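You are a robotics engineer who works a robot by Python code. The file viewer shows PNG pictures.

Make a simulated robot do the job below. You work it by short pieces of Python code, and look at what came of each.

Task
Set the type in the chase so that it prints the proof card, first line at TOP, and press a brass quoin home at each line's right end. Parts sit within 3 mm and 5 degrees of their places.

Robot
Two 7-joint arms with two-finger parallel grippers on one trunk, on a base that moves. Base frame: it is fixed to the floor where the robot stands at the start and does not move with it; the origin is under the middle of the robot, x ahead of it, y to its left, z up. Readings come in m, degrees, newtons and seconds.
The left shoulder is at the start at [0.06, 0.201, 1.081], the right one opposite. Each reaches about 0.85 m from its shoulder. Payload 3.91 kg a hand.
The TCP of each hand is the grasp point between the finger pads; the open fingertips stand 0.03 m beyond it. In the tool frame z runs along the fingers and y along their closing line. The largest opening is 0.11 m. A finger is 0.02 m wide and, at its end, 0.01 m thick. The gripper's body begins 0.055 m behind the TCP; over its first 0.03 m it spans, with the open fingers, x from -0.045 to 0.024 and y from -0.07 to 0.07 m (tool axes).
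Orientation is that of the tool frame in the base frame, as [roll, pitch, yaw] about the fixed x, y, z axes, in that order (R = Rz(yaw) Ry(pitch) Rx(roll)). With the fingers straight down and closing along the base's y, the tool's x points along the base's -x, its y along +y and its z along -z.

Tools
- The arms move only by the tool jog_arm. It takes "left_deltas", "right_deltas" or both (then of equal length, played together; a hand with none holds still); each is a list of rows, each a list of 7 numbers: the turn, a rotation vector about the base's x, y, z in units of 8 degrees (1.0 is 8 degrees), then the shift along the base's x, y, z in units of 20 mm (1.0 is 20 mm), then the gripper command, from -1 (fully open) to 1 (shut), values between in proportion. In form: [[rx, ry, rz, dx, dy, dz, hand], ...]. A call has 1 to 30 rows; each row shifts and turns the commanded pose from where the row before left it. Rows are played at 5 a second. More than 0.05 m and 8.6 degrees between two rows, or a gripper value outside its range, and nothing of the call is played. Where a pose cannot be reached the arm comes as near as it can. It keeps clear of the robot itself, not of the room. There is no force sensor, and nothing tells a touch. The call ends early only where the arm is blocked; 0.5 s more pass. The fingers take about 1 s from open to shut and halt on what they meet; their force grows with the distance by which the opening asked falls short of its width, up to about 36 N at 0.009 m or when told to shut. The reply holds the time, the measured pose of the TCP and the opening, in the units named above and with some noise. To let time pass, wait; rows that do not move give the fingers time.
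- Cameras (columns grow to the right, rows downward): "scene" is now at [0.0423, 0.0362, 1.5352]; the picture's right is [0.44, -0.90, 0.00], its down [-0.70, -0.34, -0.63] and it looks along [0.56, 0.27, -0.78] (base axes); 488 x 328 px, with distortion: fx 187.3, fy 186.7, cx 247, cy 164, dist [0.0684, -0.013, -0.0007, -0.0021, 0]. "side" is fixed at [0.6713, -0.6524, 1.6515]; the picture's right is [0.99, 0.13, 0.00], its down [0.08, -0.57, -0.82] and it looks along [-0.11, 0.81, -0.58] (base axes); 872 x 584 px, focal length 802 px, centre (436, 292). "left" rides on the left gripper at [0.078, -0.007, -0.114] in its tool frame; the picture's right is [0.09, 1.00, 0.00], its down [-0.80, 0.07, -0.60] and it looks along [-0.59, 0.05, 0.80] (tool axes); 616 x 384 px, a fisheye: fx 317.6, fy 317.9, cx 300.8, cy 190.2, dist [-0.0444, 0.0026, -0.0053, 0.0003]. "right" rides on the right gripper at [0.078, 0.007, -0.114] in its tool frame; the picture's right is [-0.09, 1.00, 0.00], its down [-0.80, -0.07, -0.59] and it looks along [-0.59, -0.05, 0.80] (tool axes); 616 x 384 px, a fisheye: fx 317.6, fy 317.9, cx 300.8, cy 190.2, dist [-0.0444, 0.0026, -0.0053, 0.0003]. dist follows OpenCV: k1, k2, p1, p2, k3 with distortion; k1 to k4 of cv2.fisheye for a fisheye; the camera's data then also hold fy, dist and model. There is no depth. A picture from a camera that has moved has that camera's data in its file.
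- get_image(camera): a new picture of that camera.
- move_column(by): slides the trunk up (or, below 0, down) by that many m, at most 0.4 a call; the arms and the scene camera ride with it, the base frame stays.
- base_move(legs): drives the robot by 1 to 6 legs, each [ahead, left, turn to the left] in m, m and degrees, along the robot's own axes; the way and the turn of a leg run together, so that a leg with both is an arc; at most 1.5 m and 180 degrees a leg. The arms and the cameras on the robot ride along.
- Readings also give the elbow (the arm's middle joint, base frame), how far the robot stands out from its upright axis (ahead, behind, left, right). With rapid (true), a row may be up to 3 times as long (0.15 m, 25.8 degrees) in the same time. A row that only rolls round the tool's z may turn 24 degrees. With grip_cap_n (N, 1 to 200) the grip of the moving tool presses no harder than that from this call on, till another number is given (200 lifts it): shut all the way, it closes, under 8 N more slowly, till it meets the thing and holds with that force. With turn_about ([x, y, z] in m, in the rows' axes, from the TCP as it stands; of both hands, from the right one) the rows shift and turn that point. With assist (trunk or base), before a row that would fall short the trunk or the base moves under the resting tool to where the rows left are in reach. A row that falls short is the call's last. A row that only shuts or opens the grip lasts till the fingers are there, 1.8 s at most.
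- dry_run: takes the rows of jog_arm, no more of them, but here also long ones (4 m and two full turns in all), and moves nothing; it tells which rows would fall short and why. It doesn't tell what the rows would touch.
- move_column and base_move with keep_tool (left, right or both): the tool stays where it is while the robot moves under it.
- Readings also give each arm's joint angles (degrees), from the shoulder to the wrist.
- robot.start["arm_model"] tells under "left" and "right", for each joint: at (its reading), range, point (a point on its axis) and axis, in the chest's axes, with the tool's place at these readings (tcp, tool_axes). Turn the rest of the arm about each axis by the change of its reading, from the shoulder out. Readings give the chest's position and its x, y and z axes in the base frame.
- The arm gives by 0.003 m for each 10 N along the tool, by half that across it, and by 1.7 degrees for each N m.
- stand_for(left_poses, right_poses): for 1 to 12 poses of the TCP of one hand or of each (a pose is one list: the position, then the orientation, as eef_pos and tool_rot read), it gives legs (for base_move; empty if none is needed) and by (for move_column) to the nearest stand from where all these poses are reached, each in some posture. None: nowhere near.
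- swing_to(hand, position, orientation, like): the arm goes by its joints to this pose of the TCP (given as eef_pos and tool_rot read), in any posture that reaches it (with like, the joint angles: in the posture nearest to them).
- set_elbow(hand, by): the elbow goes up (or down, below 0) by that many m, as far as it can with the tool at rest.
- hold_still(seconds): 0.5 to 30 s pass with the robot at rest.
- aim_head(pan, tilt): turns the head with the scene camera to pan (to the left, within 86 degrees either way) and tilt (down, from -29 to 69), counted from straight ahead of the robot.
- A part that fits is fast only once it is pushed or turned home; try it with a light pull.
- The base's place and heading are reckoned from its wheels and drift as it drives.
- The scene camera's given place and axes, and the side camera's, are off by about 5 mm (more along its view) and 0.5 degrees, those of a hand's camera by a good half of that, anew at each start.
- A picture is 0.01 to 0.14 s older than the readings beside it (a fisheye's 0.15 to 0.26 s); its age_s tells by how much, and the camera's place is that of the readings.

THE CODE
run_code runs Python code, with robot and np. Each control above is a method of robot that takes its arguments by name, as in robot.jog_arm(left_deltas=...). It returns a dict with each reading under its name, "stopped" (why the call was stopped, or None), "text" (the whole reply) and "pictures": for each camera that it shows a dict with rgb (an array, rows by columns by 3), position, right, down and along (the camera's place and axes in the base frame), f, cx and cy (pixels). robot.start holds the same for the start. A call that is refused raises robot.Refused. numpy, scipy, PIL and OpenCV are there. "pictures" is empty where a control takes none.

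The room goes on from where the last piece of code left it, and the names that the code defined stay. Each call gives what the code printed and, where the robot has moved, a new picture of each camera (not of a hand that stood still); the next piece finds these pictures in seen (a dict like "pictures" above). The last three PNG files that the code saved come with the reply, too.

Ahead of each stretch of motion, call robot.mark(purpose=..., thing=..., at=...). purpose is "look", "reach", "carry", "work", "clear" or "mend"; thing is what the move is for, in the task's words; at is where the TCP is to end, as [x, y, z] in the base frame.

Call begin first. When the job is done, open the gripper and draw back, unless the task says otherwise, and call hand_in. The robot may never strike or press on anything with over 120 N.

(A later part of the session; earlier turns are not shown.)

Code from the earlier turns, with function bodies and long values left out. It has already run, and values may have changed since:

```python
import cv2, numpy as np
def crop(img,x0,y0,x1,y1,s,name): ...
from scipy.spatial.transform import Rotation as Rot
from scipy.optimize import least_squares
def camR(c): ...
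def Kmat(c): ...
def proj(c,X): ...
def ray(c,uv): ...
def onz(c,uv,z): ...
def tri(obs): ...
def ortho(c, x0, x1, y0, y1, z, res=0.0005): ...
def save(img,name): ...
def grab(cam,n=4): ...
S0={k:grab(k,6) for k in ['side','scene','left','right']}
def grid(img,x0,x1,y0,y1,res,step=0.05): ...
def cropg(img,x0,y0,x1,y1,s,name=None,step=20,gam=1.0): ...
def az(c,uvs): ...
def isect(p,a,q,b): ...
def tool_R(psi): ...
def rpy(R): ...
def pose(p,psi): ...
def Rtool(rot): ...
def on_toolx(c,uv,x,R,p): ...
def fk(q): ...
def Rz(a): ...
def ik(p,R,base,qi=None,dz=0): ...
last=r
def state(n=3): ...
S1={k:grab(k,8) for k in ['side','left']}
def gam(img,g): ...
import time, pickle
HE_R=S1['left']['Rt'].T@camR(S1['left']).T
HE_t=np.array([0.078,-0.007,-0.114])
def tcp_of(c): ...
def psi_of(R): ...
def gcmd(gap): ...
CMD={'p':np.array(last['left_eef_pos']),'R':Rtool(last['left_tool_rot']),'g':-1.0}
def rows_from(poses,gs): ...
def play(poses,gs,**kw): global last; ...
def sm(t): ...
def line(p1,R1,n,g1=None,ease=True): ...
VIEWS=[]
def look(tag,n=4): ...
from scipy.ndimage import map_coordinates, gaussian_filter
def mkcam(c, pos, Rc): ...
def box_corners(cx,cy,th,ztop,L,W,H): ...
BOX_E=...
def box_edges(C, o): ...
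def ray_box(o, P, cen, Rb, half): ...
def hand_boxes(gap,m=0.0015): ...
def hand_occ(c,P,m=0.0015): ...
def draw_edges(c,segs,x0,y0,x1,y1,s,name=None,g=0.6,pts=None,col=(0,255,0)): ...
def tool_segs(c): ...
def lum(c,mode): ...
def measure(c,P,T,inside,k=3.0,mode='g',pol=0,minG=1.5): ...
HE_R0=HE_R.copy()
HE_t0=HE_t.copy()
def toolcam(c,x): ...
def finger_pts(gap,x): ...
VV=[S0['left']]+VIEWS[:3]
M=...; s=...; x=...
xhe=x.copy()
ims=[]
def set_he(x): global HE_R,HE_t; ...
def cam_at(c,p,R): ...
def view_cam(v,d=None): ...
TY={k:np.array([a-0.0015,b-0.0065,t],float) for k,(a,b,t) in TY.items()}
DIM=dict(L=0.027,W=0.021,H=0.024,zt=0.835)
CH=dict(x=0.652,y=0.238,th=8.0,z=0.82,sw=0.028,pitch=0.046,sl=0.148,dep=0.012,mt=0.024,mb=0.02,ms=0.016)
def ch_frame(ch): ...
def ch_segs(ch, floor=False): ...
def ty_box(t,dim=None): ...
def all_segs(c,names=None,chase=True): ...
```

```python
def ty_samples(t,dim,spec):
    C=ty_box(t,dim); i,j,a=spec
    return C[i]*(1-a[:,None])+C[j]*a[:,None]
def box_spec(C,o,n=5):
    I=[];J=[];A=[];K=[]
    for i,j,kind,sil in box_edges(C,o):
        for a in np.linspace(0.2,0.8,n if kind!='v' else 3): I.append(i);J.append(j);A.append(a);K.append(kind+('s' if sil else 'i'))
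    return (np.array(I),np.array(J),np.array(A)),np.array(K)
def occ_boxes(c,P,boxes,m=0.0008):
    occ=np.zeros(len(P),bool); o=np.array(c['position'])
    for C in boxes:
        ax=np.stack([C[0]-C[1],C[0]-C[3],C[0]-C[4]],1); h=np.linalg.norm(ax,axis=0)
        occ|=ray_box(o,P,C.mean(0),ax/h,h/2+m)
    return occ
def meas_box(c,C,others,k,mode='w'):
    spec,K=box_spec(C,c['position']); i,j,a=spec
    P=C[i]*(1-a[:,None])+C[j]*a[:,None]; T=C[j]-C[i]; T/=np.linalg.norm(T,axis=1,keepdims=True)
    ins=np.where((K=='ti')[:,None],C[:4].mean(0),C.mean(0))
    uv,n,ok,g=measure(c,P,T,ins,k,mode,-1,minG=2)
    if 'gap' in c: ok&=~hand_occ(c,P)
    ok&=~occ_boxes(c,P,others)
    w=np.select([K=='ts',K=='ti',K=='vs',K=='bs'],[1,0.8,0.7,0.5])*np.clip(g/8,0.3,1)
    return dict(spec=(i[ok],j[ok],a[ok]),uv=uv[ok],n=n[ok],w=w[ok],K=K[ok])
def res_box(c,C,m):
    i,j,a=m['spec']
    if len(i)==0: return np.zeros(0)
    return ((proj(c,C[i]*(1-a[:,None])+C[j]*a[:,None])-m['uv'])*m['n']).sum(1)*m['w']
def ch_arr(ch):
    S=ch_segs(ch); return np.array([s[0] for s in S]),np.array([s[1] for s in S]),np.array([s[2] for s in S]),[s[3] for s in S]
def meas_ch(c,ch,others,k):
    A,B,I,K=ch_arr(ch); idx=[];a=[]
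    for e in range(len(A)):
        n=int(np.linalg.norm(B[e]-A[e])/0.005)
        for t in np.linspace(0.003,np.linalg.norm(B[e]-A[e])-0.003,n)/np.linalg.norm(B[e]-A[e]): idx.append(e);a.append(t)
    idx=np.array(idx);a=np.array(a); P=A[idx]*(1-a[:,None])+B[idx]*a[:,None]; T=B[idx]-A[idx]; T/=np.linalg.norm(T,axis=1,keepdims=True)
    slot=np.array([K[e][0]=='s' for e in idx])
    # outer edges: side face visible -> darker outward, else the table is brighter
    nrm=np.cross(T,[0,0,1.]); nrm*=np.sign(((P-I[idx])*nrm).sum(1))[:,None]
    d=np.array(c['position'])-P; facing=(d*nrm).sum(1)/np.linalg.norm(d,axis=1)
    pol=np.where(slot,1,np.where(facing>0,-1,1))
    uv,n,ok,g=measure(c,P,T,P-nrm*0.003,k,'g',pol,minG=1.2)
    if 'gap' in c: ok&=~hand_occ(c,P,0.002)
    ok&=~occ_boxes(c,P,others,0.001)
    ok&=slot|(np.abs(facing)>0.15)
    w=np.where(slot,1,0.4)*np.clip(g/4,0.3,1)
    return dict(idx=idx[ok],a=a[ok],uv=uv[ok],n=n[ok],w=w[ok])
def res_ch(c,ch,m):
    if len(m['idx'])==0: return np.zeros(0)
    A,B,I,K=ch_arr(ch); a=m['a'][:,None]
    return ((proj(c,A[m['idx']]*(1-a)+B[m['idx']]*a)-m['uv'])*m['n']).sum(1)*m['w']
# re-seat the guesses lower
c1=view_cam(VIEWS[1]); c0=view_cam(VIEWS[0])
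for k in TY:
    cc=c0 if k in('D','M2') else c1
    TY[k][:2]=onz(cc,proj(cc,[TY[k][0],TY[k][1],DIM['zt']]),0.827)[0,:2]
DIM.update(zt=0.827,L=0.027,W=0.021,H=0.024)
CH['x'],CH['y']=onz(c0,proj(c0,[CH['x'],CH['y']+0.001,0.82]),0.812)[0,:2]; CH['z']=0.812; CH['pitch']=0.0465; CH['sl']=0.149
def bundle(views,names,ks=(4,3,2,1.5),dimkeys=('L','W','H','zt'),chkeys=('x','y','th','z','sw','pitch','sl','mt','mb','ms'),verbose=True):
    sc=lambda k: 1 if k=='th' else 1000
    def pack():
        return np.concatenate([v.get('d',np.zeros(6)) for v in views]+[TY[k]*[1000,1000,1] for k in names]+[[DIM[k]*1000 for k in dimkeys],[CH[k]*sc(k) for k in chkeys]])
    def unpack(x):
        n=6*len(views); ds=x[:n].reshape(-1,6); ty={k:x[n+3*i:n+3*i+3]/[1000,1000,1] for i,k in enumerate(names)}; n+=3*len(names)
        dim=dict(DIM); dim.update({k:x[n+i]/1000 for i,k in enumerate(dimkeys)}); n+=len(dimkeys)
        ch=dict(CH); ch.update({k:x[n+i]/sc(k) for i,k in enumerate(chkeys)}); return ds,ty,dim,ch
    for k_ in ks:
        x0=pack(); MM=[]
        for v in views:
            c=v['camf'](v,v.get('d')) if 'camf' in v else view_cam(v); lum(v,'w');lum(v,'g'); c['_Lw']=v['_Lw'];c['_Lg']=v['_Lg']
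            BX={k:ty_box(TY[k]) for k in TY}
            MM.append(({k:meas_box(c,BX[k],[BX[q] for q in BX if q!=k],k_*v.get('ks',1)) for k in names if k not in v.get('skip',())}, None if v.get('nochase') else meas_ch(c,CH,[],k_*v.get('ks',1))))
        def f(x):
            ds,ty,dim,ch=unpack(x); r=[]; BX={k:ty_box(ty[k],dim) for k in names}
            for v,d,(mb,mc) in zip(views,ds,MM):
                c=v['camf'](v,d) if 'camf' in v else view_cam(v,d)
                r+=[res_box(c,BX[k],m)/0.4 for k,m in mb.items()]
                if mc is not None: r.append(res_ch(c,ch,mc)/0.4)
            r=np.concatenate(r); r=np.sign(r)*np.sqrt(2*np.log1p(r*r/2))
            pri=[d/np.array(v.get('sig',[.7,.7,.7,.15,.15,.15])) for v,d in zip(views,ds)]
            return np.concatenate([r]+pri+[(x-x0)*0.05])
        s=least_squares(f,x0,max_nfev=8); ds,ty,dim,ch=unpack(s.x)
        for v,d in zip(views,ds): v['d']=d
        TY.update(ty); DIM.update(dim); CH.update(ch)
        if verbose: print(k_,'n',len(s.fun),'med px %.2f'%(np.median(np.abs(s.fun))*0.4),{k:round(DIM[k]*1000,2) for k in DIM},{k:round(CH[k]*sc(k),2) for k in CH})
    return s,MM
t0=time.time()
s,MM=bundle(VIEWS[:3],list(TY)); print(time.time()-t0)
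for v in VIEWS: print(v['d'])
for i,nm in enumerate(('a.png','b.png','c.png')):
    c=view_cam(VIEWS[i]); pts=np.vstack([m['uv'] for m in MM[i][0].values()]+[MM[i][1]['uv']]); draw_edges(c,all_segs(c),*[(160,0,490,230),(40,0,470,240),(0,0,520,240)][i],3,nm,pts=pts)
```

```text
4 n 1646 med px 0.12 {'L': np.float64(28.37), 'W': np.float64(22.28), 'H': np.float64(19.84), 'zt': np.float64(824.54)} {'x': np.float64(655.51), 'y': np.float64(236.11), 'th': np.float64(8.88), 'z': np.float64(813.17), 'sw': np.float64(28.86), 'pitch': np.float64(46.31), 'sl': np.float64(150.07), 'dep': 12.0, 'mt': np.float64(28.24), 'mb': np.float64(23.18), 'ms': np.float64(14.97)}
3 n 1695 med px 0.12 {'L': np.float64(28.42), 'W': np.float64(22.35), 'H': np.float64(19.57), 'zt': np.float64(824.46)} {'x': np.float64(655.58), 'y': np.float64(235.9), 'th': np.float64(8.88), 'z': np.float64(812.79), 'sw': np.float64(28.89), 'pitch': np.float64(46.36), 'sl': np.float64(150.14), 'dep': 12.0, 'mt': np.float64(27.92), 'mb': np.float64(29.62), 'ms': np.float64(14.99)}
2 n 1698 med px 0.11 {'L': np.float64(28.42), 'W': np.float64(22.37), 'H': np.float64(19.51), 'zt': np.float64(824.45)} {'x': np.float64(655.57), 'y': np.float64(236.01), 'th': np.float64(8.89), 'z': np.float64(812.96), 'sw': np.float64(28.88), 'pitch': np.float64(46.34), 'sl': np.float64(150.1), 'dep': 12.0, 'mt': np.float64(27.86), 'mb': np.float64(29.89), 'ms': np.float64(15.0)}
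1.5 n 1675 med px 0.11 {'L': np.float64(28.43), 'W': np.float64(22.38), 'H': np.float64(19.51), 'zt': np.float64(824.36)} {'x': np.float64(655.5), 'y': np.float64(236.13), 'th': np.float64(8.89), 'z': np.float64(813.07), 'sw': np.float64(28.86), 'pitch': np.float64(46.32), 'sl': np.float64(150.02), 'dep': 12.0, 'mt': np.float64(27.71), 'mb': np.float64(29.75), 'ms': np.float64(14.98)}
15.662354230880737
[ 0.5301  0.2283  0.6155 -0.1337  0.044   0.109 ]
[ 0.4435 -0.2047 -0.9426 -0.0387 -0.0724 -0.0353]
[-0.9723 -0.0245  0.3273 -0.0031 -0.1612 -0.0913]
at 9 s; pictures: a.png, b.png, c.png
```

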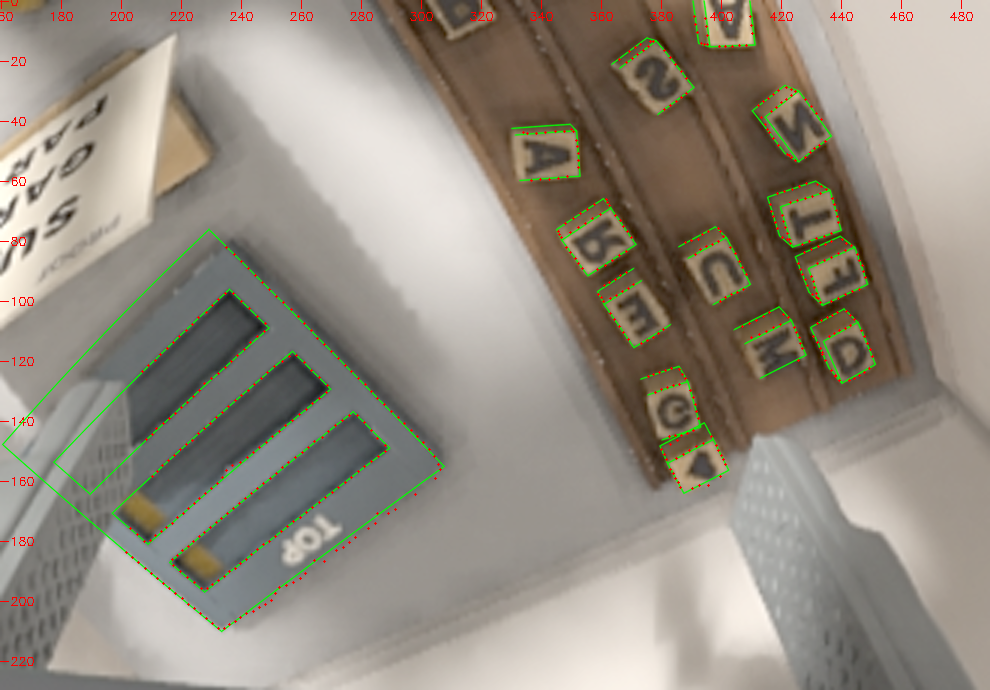

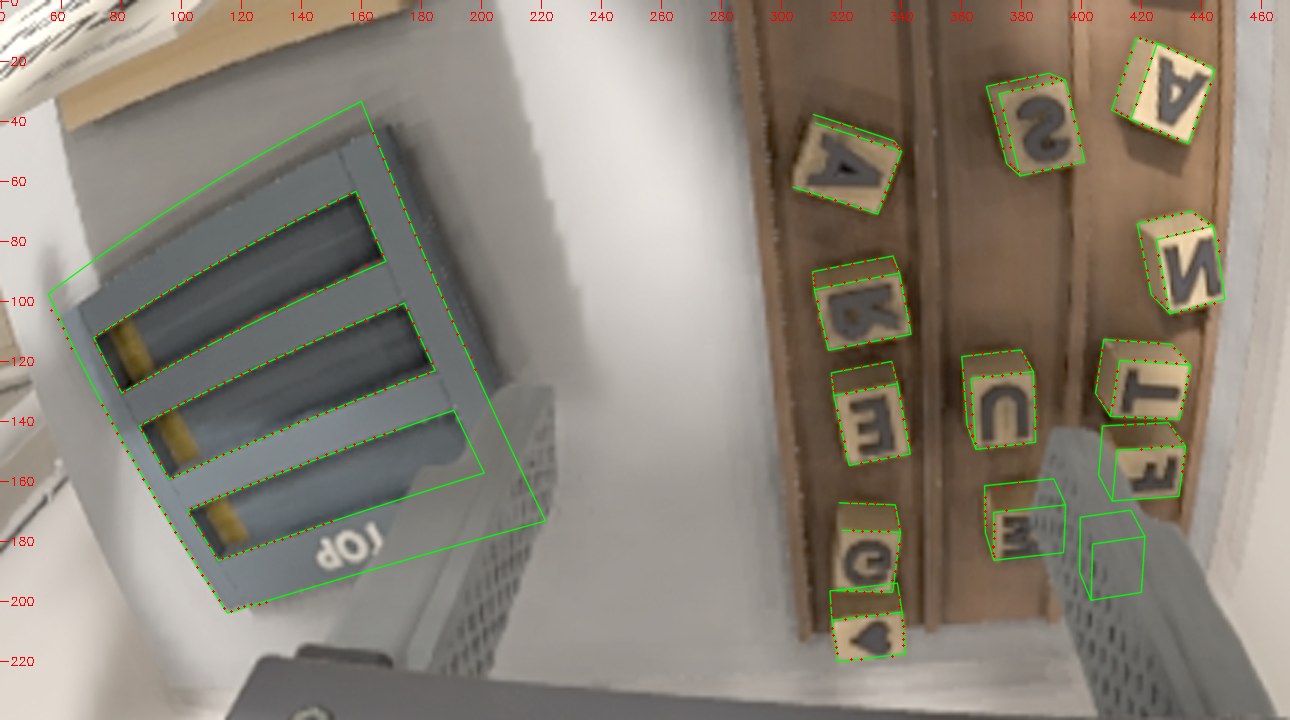

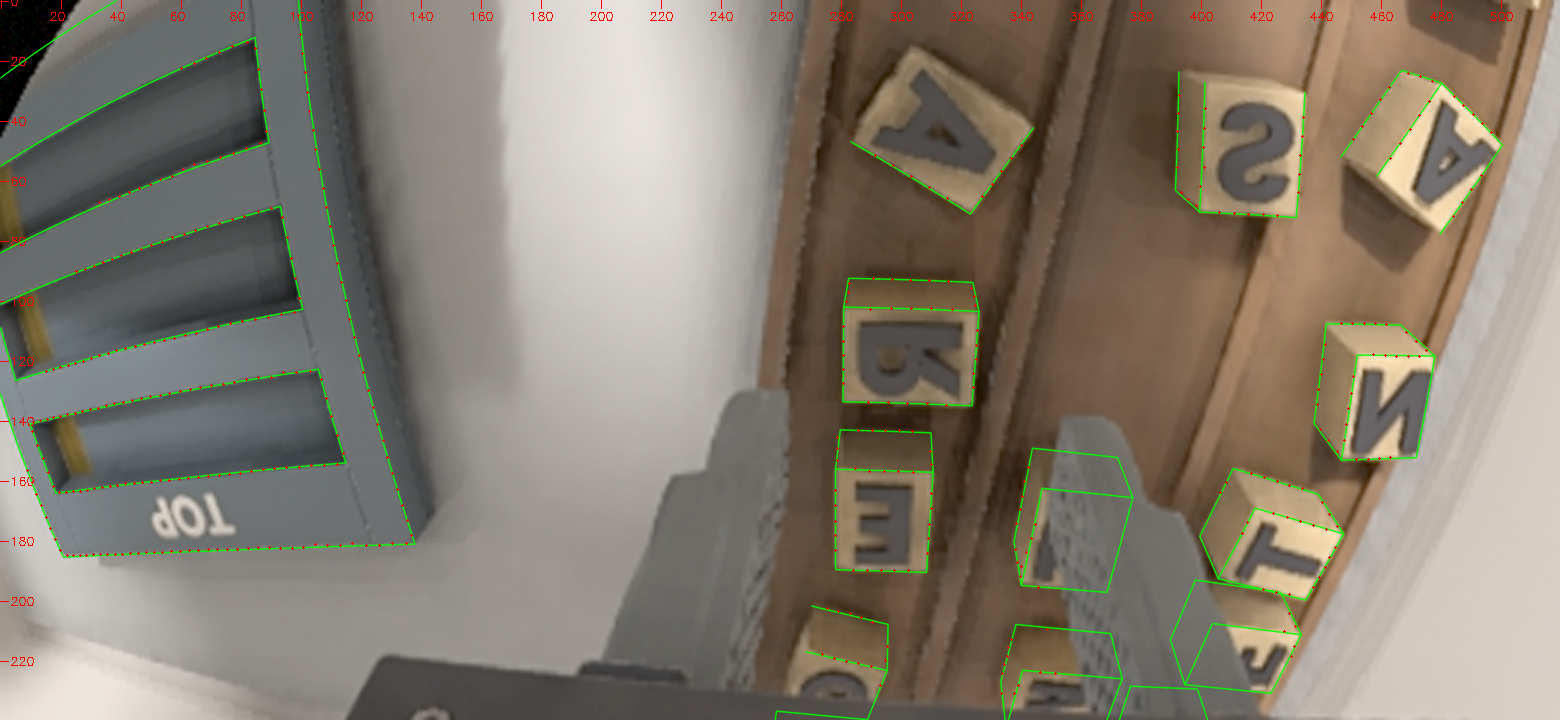

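```python
CH['mb']=0.020
o,u,v=ch_frame(CH)
def brass_pts(dep,e):
    P=[]
    for k in (1,0,-1):
        for a in np.linspace(-0.008,0.008,5): P.append(o+u*(k*CH['pitch']+a)+v*(-CH['sl']/2+e)-[0,0,dep])
    return np.array(P)
x=np.array([10.,17.,0.5])
for k in (3,2,1.5):
    M=[]
    for w in VIEWS[:3]:
        c=view_cam(w)
        for j in (1,2):
            P=brass_pts(x[0]/1000,x[j]/1000); uv,n,ok,g=measure(c,P,np.tile(u,(len(P),1)),brass_pts(x[0]/1000,0.009),k,'y',-1,minG=2); ok&=~hand_occ(c,P,0.002)
            M.append((c,j,uv,n,ok))
    s=least_squares(lambda x: np.concatenate([((proj(c,brass_pts(x[0]/1000,x[j]/1000))-uv)*n).sum(1)[ok] for c,j,uv,n,ok in M]),x,loss='soft_l1',f_scale=0.3); x=s.x; print(x,np.median(np.abs(s.fun)),[m[4].sum() for m in M])
CH['dep']=x[0]/1000
# register the start picture of the left camera
old={'A1':(0.598,0.482),'S':(0.588,0.545),'A2':(0.575,0.590),'N':(0.637,0.597),'R3':(0.647,0.484),'R2':(0.517,0.485),'E1':(0.517,0.538),'B':(0.5215,0.592),'R1':(0.457,0.487),'L':(0.470,0.540),'P':(0.4745,0.589),'M1':(0.411,0.484),'K':(0.422,0.540),'Y':(0.425,0.602)}
ang={'R2':0,'E1':-10,'B':-90,'R1':30,'L':-90,'P':62,'M1':177,'K':90,'Y':143}
w=S0['left']; w['cmd_p']=w['pg'].copy(); w['sig']=[30,30,2,.15,.15,3]; w['nochase']=True; w['d']=np.zeros(6)
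cg=mkcam(w,w['position'],camR(w)); px={k:proj(cg,[a,b,0.835])[0] for k,(a,b) in old.items()}
def f(d): return np.r_[np.concatenate([proj(view_cam(w,d),[TY[k][0],TY[k][1],DIM['zt']])[0]-px[k] for k in ('A1','S','A2','N','R3')]),d/np.array(w['sig'])]
w['d']=least_squares(f,np.zeros(6)).x; print(w['d'])
for k in ang: TY[k]=np.r_[onz(view_cam(w),px[k],DIM['zt'])[0,:2],ang[k]-1.5]
w['ks']=0.7
s,MM=bundle([w]+VIEWS[:3],list(TY),ks=(3,2,1.5),chkeys=('x','y','th','z','sw','pitch','sl','mt','ms'))
print(w['d'])
for k in TY: print(k,TY[k])
c=view_cam(w); draw_edges(c,all_segs(c,chase=False),260,60,410,245,6,'a.png')
b=(0.33,0.68,0.28,0.63)
save(grid(gam(ortho(c,*b,DIM['zt'],0.0003),0.8),*b,0.0003),'b.png')
```

```text
[11.3863 15.4341 -0.1872] 0.0626877467652571 [np.int64(9), np.int64(8), np.int64(15), np.int64(15), np.int64(6), np.int64(5)]
[11.4131 15.4049 -0.2057] 0.06455539892962413 [np.int64(9), np.int64(8), np.int64(15), np.int64(15), np.int64(6), np.int64(5)]
[11.4134 15.4045 -0.2058] 0.06449771476050345 [np.int64(9), np.int64(8), np.int64(15), np.int64(15), np.int64(6), np.int64(5)]
[ 2.9589 -8.8336  0.0022  0.0015 -0.0016 -0.7923]
3 n 2214 med px 0.13 {'L': np.float64(28.48), 'W': np.float64(22.44), 'H': np.float64(19.31), 'zt': np.float64(824.49)} {'x': np.float64(655.52), 'y': np.float64(236.0), 'th': np.float64(8.89), 'z': np.float64(812.95), 'sw': np.float64(28.87), 'pitch': np.float64(46.34), 'sl': np.float64(150.07), 'dep': np.float64(11.41), 'mt': np.float64(27.87), 'mb': 20.0, 'ms': np.float64(14.96)}
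2 n 2153 med px 0.12 {'L': np.float64(28.52), 'W': np.float64(22.45), 'H': np.float64(19.38), 'zt': np.float64(824.35)} {'x': np.float64(655.52), 'y': np.float64(236.05), 'th': np.float64(8.89), 'z': np.float64(813.02), 'sw': np.float64(28.87), 'pitch': np.float64(46.33), 'sl': np.float64(150.06), 'dep': np.float64(11.41), 'mt': np.float64(27.84), 'mb': 20.0, 'ms': np.float64(14.99)}
1.5 n 2132 med px 0.11 {'L': np.float64(28.53), 'W': np.float64(22.44), 'H': np.float64(19.4), 'zt': np.float64(824.27)} {'x': np.float64(655.46), 'y': np.float64(236.19), 'th': np.float64(8.89), 'z': np.float64(813.17), 'sw': np.float64(28.85), 'pitch': np.float64(46.3), 'sl': np.float64(149.97), 'dep': np.float64(11.41), 'mt': np.float64(27.68), 'mb': 20.0, 'ms': np.float64(14.97)}
[  1.4142 -10.9821   0.5101   0.024   -0.1019  -0.4503]
heart [ 0.7943  0.4611 91.1713]
G [ 0.7564  0.4629 -9.1203]
E2 [  0.6976   0.4691 185.6525]
R3 [  0.6546   0.4693 -83.9767]
A1 [ 0.6048  0.4687 65.3178]
U [0.6966 0.5164 2.3076]
S [ 0.595   0.5324 10.9783]
A2 [  0.5831   0.5782 -21.207 ]
N [ 0.6462  0.5859 12.9761]
T [  0.6926   0.5722 -96.7558]
F [ 0.7281  0.5742 88.8105]
M2 [ 0.7503  0.5266 90.5731]
D [0.7721 0.5648 3.1008]
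R2 [ 0.5213  0.4709 -0.9708]
E1 [  0.5204   0.5249 -10.0857]
B [  0.5262   0.5807 -90.5406]
R1 [ 0.4641  0.473  26.4697]
L [  0.4747   0.527  -90.6027]
P [ 0.4793  0.5777 65.5208]
M1 [  0.4149   0.4714 175.6018]
K [ 0.4246  0.5286 90.2086]
Y [  0.4296   0.5916 148.5151]
at 9 s; pictures: a.png, b.png
```

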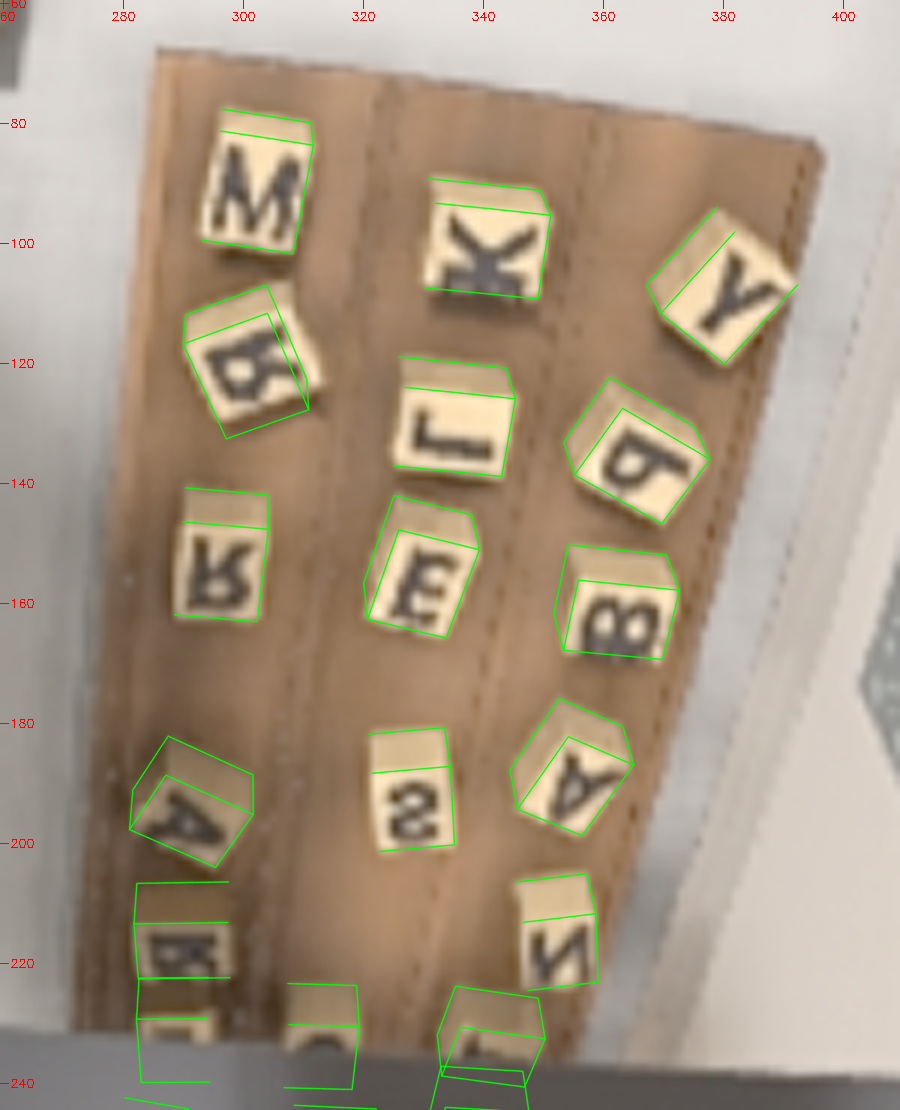

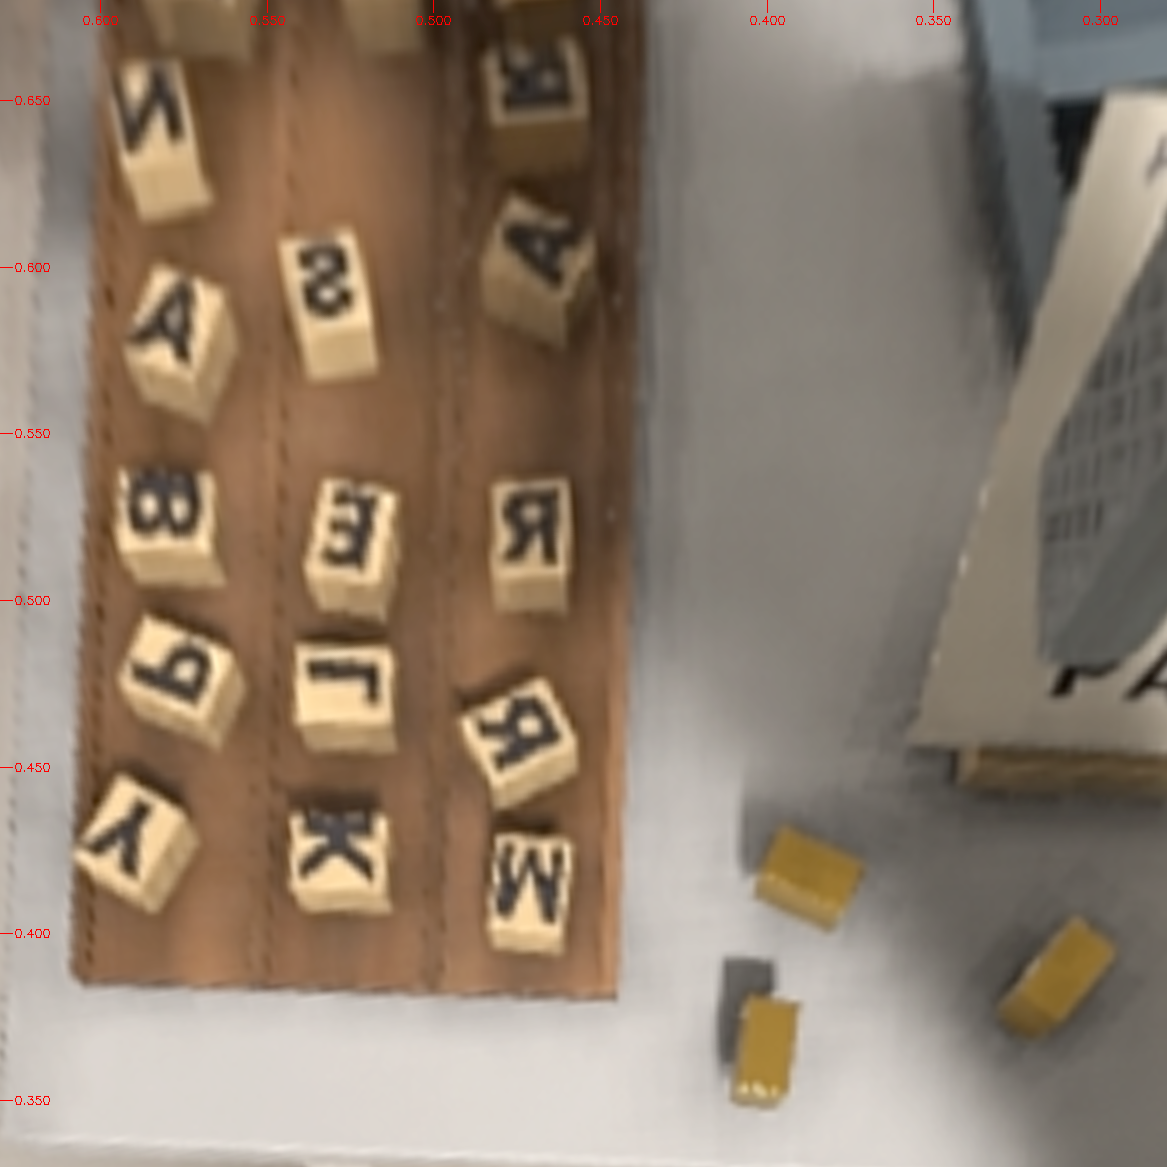

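```python
TY['R1'][2]=-63.5; TY['R1'][:2]+=[-0.001,0.002]
_look=look
def look(tag,n=3,quiet=False):
    c=grab('left',n); c['tag']=tag; c['read_p']=np.array(last['left_eef_pos']); c['gap']=last['left_finger_gap']
    c['cmd_p']=CMD['p'].copy(); c['cmd_R']=CMD['R'].copy(); c['q']=last['left_joint angles']
    c['Rg']=camR(c).T@HE_R0.T; c['pg']=np.array(c['position'])-c['Rg']@HE_t0; c['d']=np.zeros(6)
    lum(c,'w');lum(c,'g');lum(c,'y')
    VIEWS.append(c)
    if not quiet: print(tag,len(VIEWS)-1,'cmd',CMD['p'],'read-cmd',((c['read_p']-CMD['p'])*1000).round(1),'rot err',np.degrees(Rot.from_matrix(c['Rg']@CMD['R'].T).as_rotvec()).round(2),'gap',c['gap'],'q',np.round(c['q']).astype(int),'elb',np.round(last['left_elbow'],2))
    return c
def line(p1,R1,n,g1=None,ease=True):
    p0,R0_,g0=CMD['p'],CMD['R'],CMD['g']; g1=g0 if g1 is None else g1
    rv=Rot.from_matrix(R1@R0_.T).as_rotvec()
    ts=[sm((i+1)/n) if ease else (i+1)/n for i in range(n)]
    return [(p0+(np.array(p1)-p0)*t,Rot.from_rotvec(rv*t).as_matrix()@R0_) for t in ts],[g1]*n
def descend(p1,R1,n,g1=None,lead=0.6):
    # sideways and turning part done early, height over the whole way
    p0,R0_,g0=CMD['p'],CMD['R'],CMD['g']; g1=g0 if g1 is None else g1; p1=np.array(p1)
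    rv=Rot.from_matrix(R1@R0_.T).as_rotvec(); P=[]
    for i in range(n):
        t=(i+1)/n; a=sm(min(1,t/lead)); b=sm(t)
        P.append((p0+(p1-p0)*[a,a,b],Rot.from_rotvec(rv*a).as_matrix()@R0_))
    return P,[g1]*n
OPEN=0.038; GD=0.006
v=VIEWS[2]; t=TY['R3']
tgt=np.array([t[0],t[1],DIM['zt']-GD+0.03])-v['d'][:3]/1000*0.7
r=play(*descend(tgt,tool_R(t[2]+270),6,gcmd(OPEN)))
v=look('graspR3',4)
def locate(v,names=None,chase=True,boxes=None,ks=(4,2.5,1.5),sig=None):
    """camera pose of one view against the known scene"""
    names=list(TY) if names is None else names
    sig=np.array(sig or [2,2,2,.2,.2,.2])
    BX={k:ty_box(TY[k]) for k in TY}; extra=list(boxes or [])
    for k_ in ks:
        c=view_cam(v); mb={k:meas_box(c,BX[k],[BX[q] for q in BX if q!=k]+extra,k_) for k in names if np.linalg.norm(TY[k][:2]-v['cmd_p'][:2])<0.16}
        mc=meas_ch(c,CH,extra,k_) if chase else None
        def f(d):
            c=view_cam(v,d); r=[res_box(c,BX[k],m) for k,m in mb.items()]
            if mc is not None: r.append(res_ch(c,CH,mc))
            r=np.concatenate(r)/0.4; return np.r_[np.sign(r)*np.sqrt(2*np.log1p(r*r/2)),d/sig]
        s=least_squares(f,v['d']); v['d']=s.x
    v['p']=v['cmd_p']+v['d'][:3]/1000; v['R']=Rot.from_rotvec(np.radians(v['d'][3:])).as_matrix()@v['Rg']
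    print(' located: d',v['d'].round(2),'n',len(s.fun),'med %.2f'%(np.median(np.abs(s.fun))*0.4))
    return np.vstack([m['uv'] for m in mb.values()]+([mc['uv']] if mc is not None else []))
pts=locate(v)
print('R3 in tool',(v['R'].T@(np.r_[t[:2],DIM['zt']]-v['p']))*1000)
c=view_cam(v); draw_edges(c,all_segs(c),0,0,616,250,2,'a.png',pts=pts);
```

```text
graspR3 3 cmd [0.6553 0.4694 0.848 ] read-cmd [-1.   0.8  2.4] rot err [0.01 0.08 0.03] gap 0.0379 q [ 39  39 -11  84  -9  43   2] elb [0.44 0.46 1.28]
 located: d [-2.58 -0.77  0.87 -0.02 -0.11 -0.09] n 317 med 0.16
R3 in tool [-1.941   0.541  24.6353]
at 11 s; pictures: scene, left, side, a.png
```

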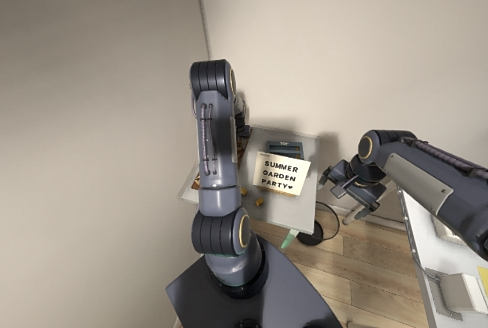

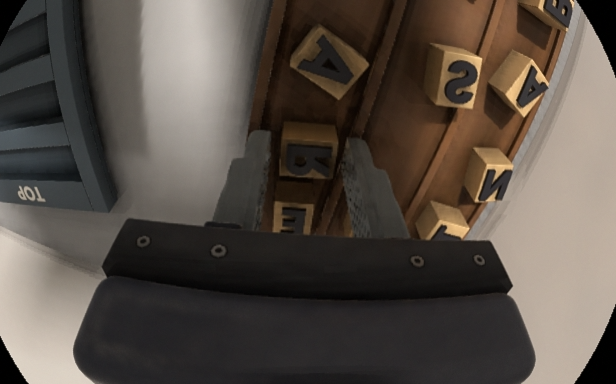

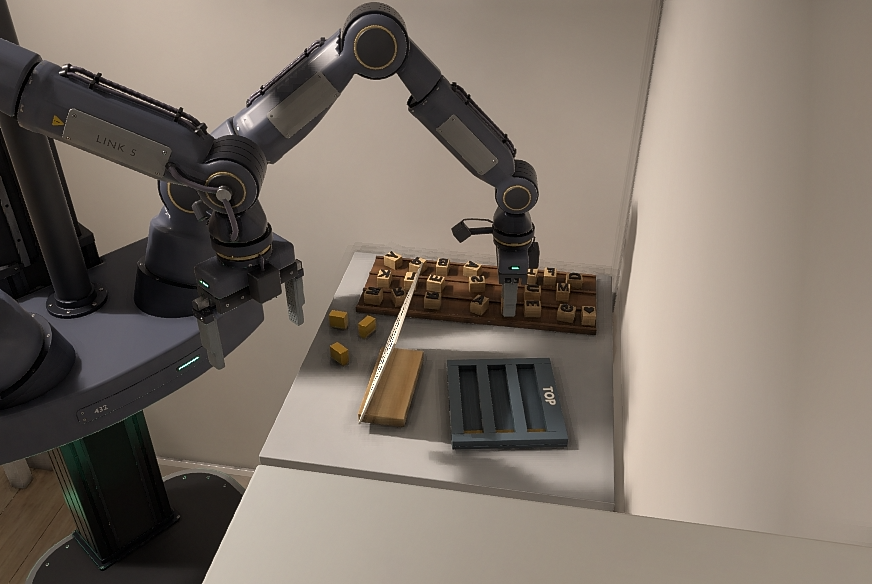

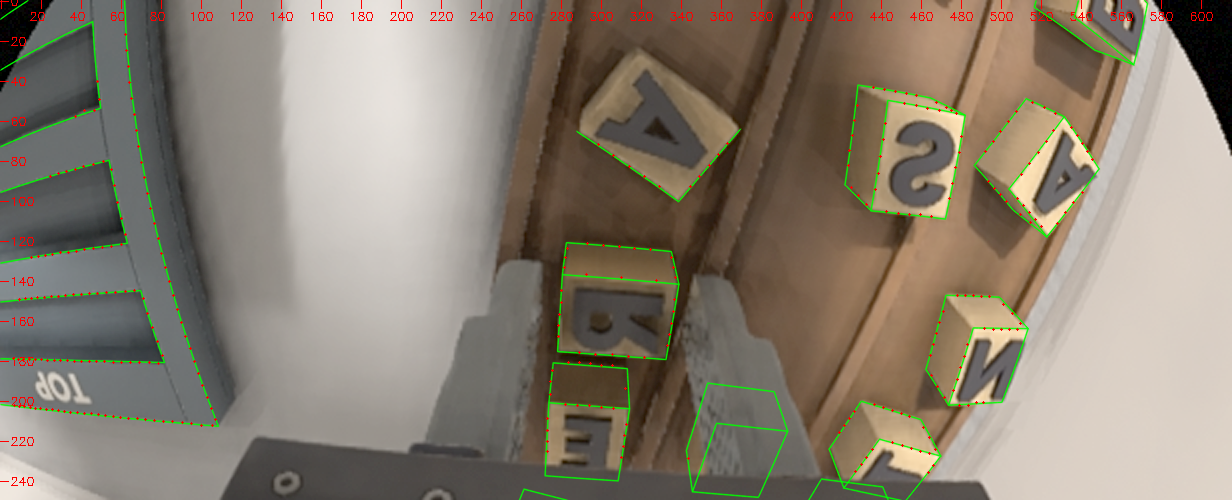

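```python
sv=dict(S1['side']); sv['sig']=[40,40,15,.6,.6,3]; sv['d']=np.zeros(6)
def sidecam(v,d=None):
    d=v['d'] if d is None else d
    Rr=Rot.from_rotvec(np.radians(d[3:])).as_matrix(); piv=np.array([0.6,0.4,0.82])
    return mkcam(v,piv+Rr@(np.array(S1['side']['position'])-piv)+d[:3]/1000,camR(S1['side'])@Rr.T)
sv['camf']=sidecam
slotpx=np.array([(188,165),(330,162),(391,703),(231,712),(417,160),(560,156),(642,697),(484,703),(648,155),(790,152),(893,690),(738,697)])/8+[435,345]-0.4375
o,u,vv=ch_frame(CH); X=[]
for k in (-1,0,1):
    for a,b in ((-1,1),(1,1),(1,-1),(-1,-1)): X.append(o+u*(k*CH['pitch']+a*CH['sw']/2)+vv*b*CH['sl']/2)
tp={'M1':(350+187/8,240+410/8),'heart':(470+948/8,245+527/8),'D':(470+838/8,245+250/8),'Y':(350+342/8,240+128/8),'S':(350+1017/8,240+315/8)}
X+= [np.r_[TY[k][:2],DIM['zt']] for k in tp]; U=np.vstack([slotpx,np.array(list(tp.values()))-0.44]); X=np.array(X)
s=least_squares(lambda d: np.r_[(proj(sidecam(sv,d),X)-U).ravel()/0.4,d/np.array(sv['sig'])],np.zeros(6)); sv['d']=s.x; print(s.x,np.abs(s.fun[:-6]).max()*0.4)
sc_=sidecam(sv)
c0=view_cam(VIEWS[0]); cS=view_cam(S0['left'])
a1=az(sc_,[(661,5),(647,100),(632,200),(617,290)]); a2=az(c0,[(474,129),(510,165),(545,215),(565,255)]); print(a1,a2)
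print('corner',isect(sc_['position'],np.radians(a1.mean()),c0['position'],np.radians(a2.mean())))
print('table corner',tri([(sc_,(260,456)),(cS,(86,36))]), tri([(sc_,(355,252)),(cS,(416,56))]))
print('table',onz(sc_,[(355,252),(260,456),(613,503),(612,330),(611,275)],0.795))
print('card TL',tri([(sc_,(310+447/4,230+130/4)),(cS,(200,210)),(c0,(218,12))]))
print('card TR',tri([(sc_,(310+345/4,230+450/4)),(cS,(75,193)),(c0,(94,163))]))
print('card BR',tri([(sc_,(310+197/4,230+772/4)),(cS,(116,109))]))
sd=grab('side',4); cropg(sd['rgb'],400,120,580,330,5,'a.png',gam=0.6)
cropg(VIEWS[0]['rgb'],380,60,600,290,4,'b.png',gam=0.7);
```

```text
[ 10.1741 -24.0898  -0.2369  -0.1344  -0.0817  -0.6557] 0.60602774415986
[81.668  81.5837 81.5006 81.5351] [25.2111 25.7498 24.9024 23.7966]
corner [0.8616 0.6299]
table corner (array([0.3185, 0.0918, 0.7918]), [array([-0.6,  0. ]), array([0.2, 0.4])]) (array([0.3435, 0.6421, 0.7925]), [array([-0.5,  0.2]), array([0.2, 0.6])])
table [[0.3452 0.6391 0.795 ]
 [0.3207 0.0891 0.795 ]
 [0.8184 0.0654 0.795 ]
 [0.8379 0.4481 0.795 ]
 [0.8453 0.6197 0.795 ]]
card TL (array([0.502 , 0.3726, 0.9718]), [array([-9.7, -8.1]), array([ 13.8, -12. ]), array([-2.7, 32.7])])
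card TR (array([0.5125, 0.153 , 0.9725]), [array([-0.4, -0.3]), array([-0.3, -0.4]), array([0.8, 0.4])])
card BR (array([0.4533, 0.1553, 0.812 ]), [array([ 0.2, -0.1]), array([-0.1, -0.2])])
at 11 s; pictures: a.png, b.png
```

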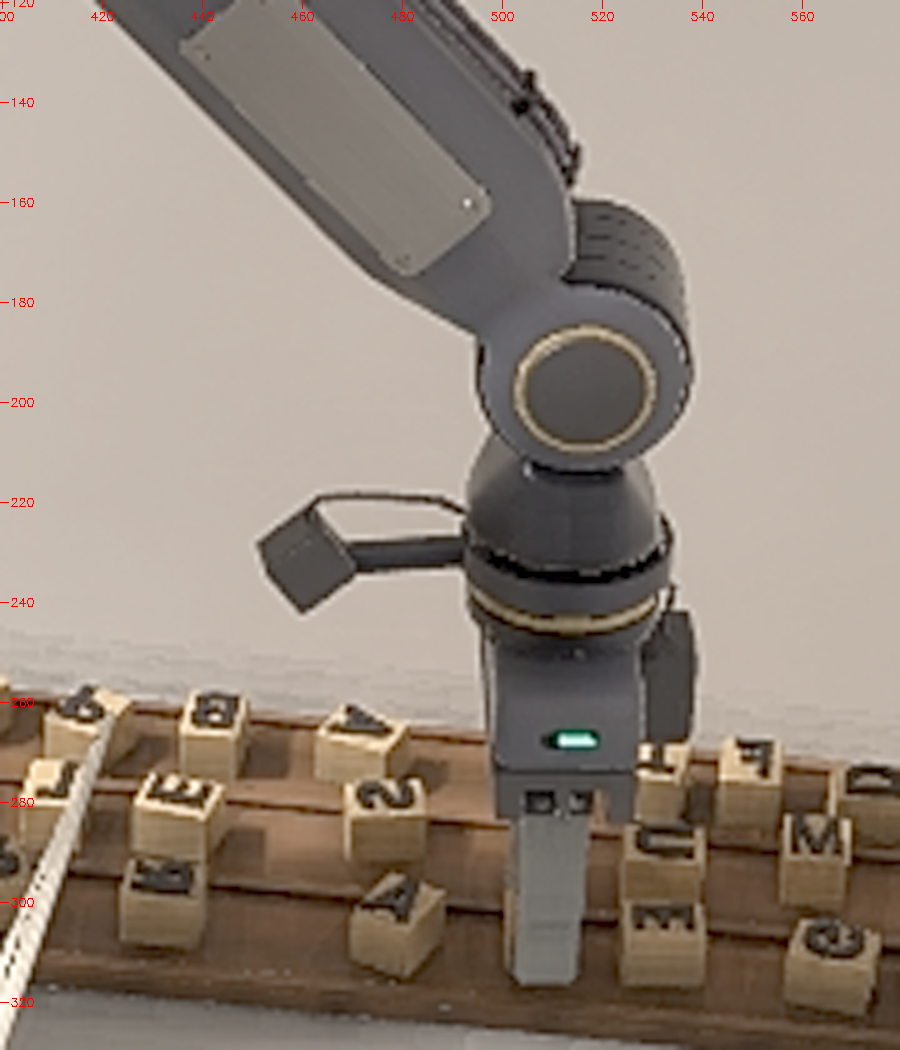

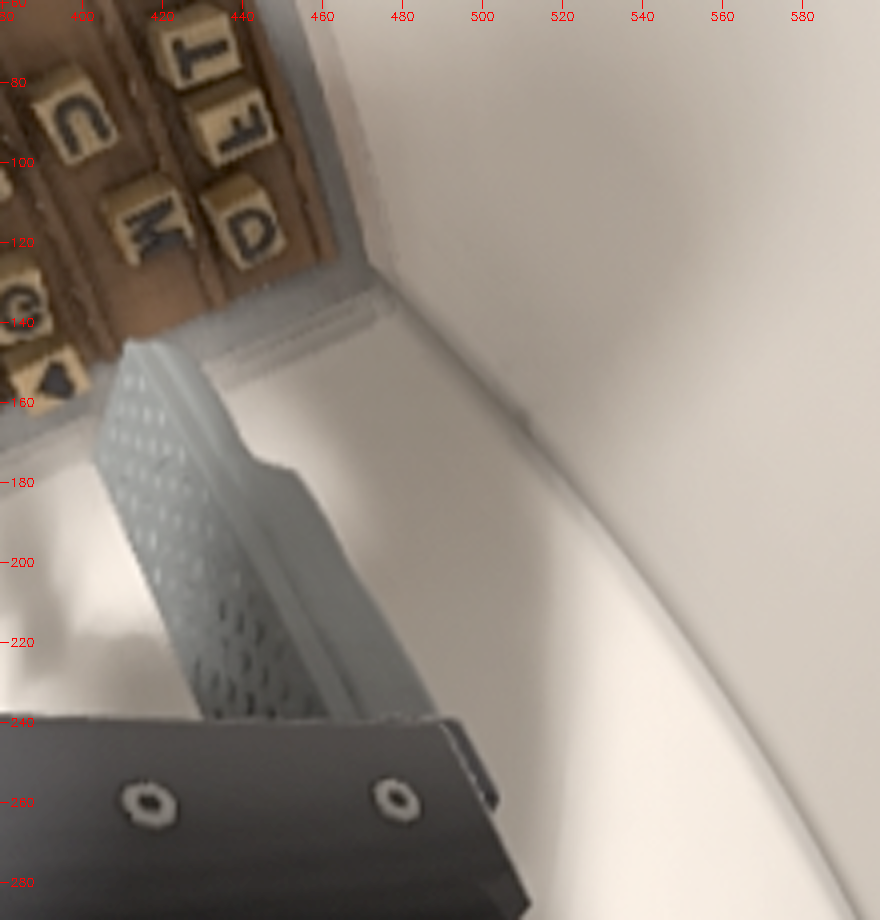

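```python
def boxpts(x0,x1,y0,y1,z0,z1,n=3):
    return np.array(np.meshgrid(np.linspace(x0,x1,n),np.linspace(y0,y1,n),np.linspace(z0,z1,n))).reshape(3,-1).T
def cyl(r,z0,z1): return np.array([(r*np.cos(a),r*np.sin(a),z) for a in np.linspace(0,2*np.pi,16,endpoint=False) for z in np.linspace(z0,z1,3)])
HP={'housing':boxpts(-.025,.025,-.056,.056,-.108,-.055,4),'box':boxpts(-.046,-.024,-.02,.02,-.11,-.055),'flange':cyl(.035,-.17,-.105),'wrist':cyl(.056,-.24,-.172),'cam':boxpts(.068,.102,-.025,.01,-.142,-.104),'arm':boxpts(.03,.07,-.012,.005,-.145,-.115),'fing':boxpts(-.011,.011,-.037,.037,-.055,.03,4)}
CARD=np.array([(0.4533,0.1553,0.812),(0.5125,0.153,0.9725),(0.4627,0.355,0.812)])
ca=CARD[1]-CARD[0]; cb=CARD[2]-CARD[0]; CAX=np.stack([ca/np.linalg.norm(ca),cb/np.linalg.norm(cb)]); CL=np.array([np.linalg.norm(ca),np.linalg.norm(cb)])
def clearance(poses):
    best={}
    for p,R in poses:
        for k,Q in HP.items():
            W=p+Q@R.T
            ab=np.clip((W-CARD[0])@CAX.T,0,CL)
            d={'wallL':(0.632+(0.862-W[:,0])*0.047-W[:,1]).min(),'wallF':(0.862-(0.632-W[:,1])*0.047-W[:,0]).min(),'card':np.linalg.norm(W-CARD[0]-ab@CAX,axis=1).min()}
            for o_,x in d.items():
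                if o_ not in best or x<best[o_][0]: best[o_]=(round(float(x),3),k)
    return best
def trap(t,a=0.25):
    t=np.clip(t,0,1); v=1/(1-a)
    return np.where(t<a,v*t*t/(2*a),np.where(t>1-a,1-v*(1-t)**2/(2*a),v*(t-a/2)))
def split_R(R):
    ps=psi_of(R); return ps, Rot.from_matrix(R@tool_R(ps).T).as_rotvec()
def arc(p1,R1,zc,g1=None,via=None,up=4,down=4,hold0=2,hold1=2,vmax=0.04):
    """lift, swing over and sink in one flowing path; the yaw never passes through 0 (joint 7's dead sector)"""
    p0,R0_,g0=CMD['p'],CMD['R'],CMD['g']; p1=np.array(p1,float); g1=g0 if g1 is None else g1
    a0,t0=split_R(R0_); a1,t1=split_R(R1)
    ctrl=(p0[:2]+p1[:2])/2 if via is None else 2*np.array(via)-(p0[:2]+p1[:2])/2
    Ln=np.linalg.norm(ctrl-p0[:2])+np.linalg.norm(p1[:2]-ctrl)
    m=int(np.ceil(max(Ln/vmax*(1.15 if via is not None else 1),abs(a1-a0)/8.3,4)/0.75)); n=m+hold0+hold1
    P=[]
    for i in range(1,n+1):
        s=float(trap((i-hold0)/m)); xy=(1-s)**2*p0[:2]+2*s*(1-s)*ctrl+s*s*p1[:2]
        z=p0[2]+(zc-p0[2])*sm(min(1,i/up))+(p1[2]-zc)*sm(np.clip((i-(n-down))/down,0,1))
        P.append((np.r_[xy,z],Rot.from_rotvec(t0+(t1-t0)*s).as_matrix()@tool_R(a0+(a1-a0)*s)))
    return P,[g0 if i<hold0 else g1 for i in range(n)]
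WT=0.0222; HT=0.020; LT=0.028
def slot_pos(line_,s):
    # point on the centre line of a line (0 = TOP), s from its left wall, at the chase's top
    o,u,v=ch_frame(CH); return o+u*(1-line_)*CH['pitch']+v*(CH['sl']/2-s)
def type_R(th): return Rz(th)   # type axes: x = its head, z up
SHUT=gcmd(0.021)
robot.mark(purpose="reach",thing="type R",at=list(map(float,CMD['p']-[0,0,0.0008])))
pz=CMD['p']-[0,0,0.0008]
r=play([(pz,CMD['R']),(pz,CMD['R'])],[CMD['g'],SHUT])
v=look('closedR3',3)
# type in the tool frame, as expected
hp=np.array([-0.0019,0,0.0238]); hR=tool_R(270).T@type_R(0)
Rp=type_R(CH['th'])@hR.T
ptop=slot_pos(0,WT/2+0.004)+[0,0,0.006+HT]
pp=ptop-Rp@hp
path=arc(pp,Rp,0.888); print(len(path[0]),clearance(path[0]),pp,psi_of(Rp))
if 0.022<v['gap']<0.030:
    robot.mark(purpose="carry",thing="type R to line 1",at=list(map(float,pp-[0,0,0.018])))
    r=play(*path); v=look('overR3',4)
    cropg(v['rgb'],200,40,420,250,5,'a.png',gam=0.6)
```

```text
closedR3 4 cmd [0.6553 0.4694 0.8472] read-cmd [-0.2  1.7  0.1] rot err [-0.07  0.12  0.11] gap 0.0271 q [ 39  39 -11  84  -9  43   2] elb [0.44 0.45 1.28]
19 {'wallL': (0.113, 'housing'), 'wallF': (0.094, 'housing'), 'card': (0.06, 'cam')} [0.6922 0.3006 0.863 ] 278.89223802131653
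overR3 5 cmd [0.6922 0.3006 0.863 ] read-cmd [0.4 2.1 0.3] rot err [0.26 0.31 0.13] gap 0.0271 q [  9  50 -32  74   9  50 102] elb [0.45 0.31 1.27]
at 16 s; pictures: scene, left, side, a.png
```

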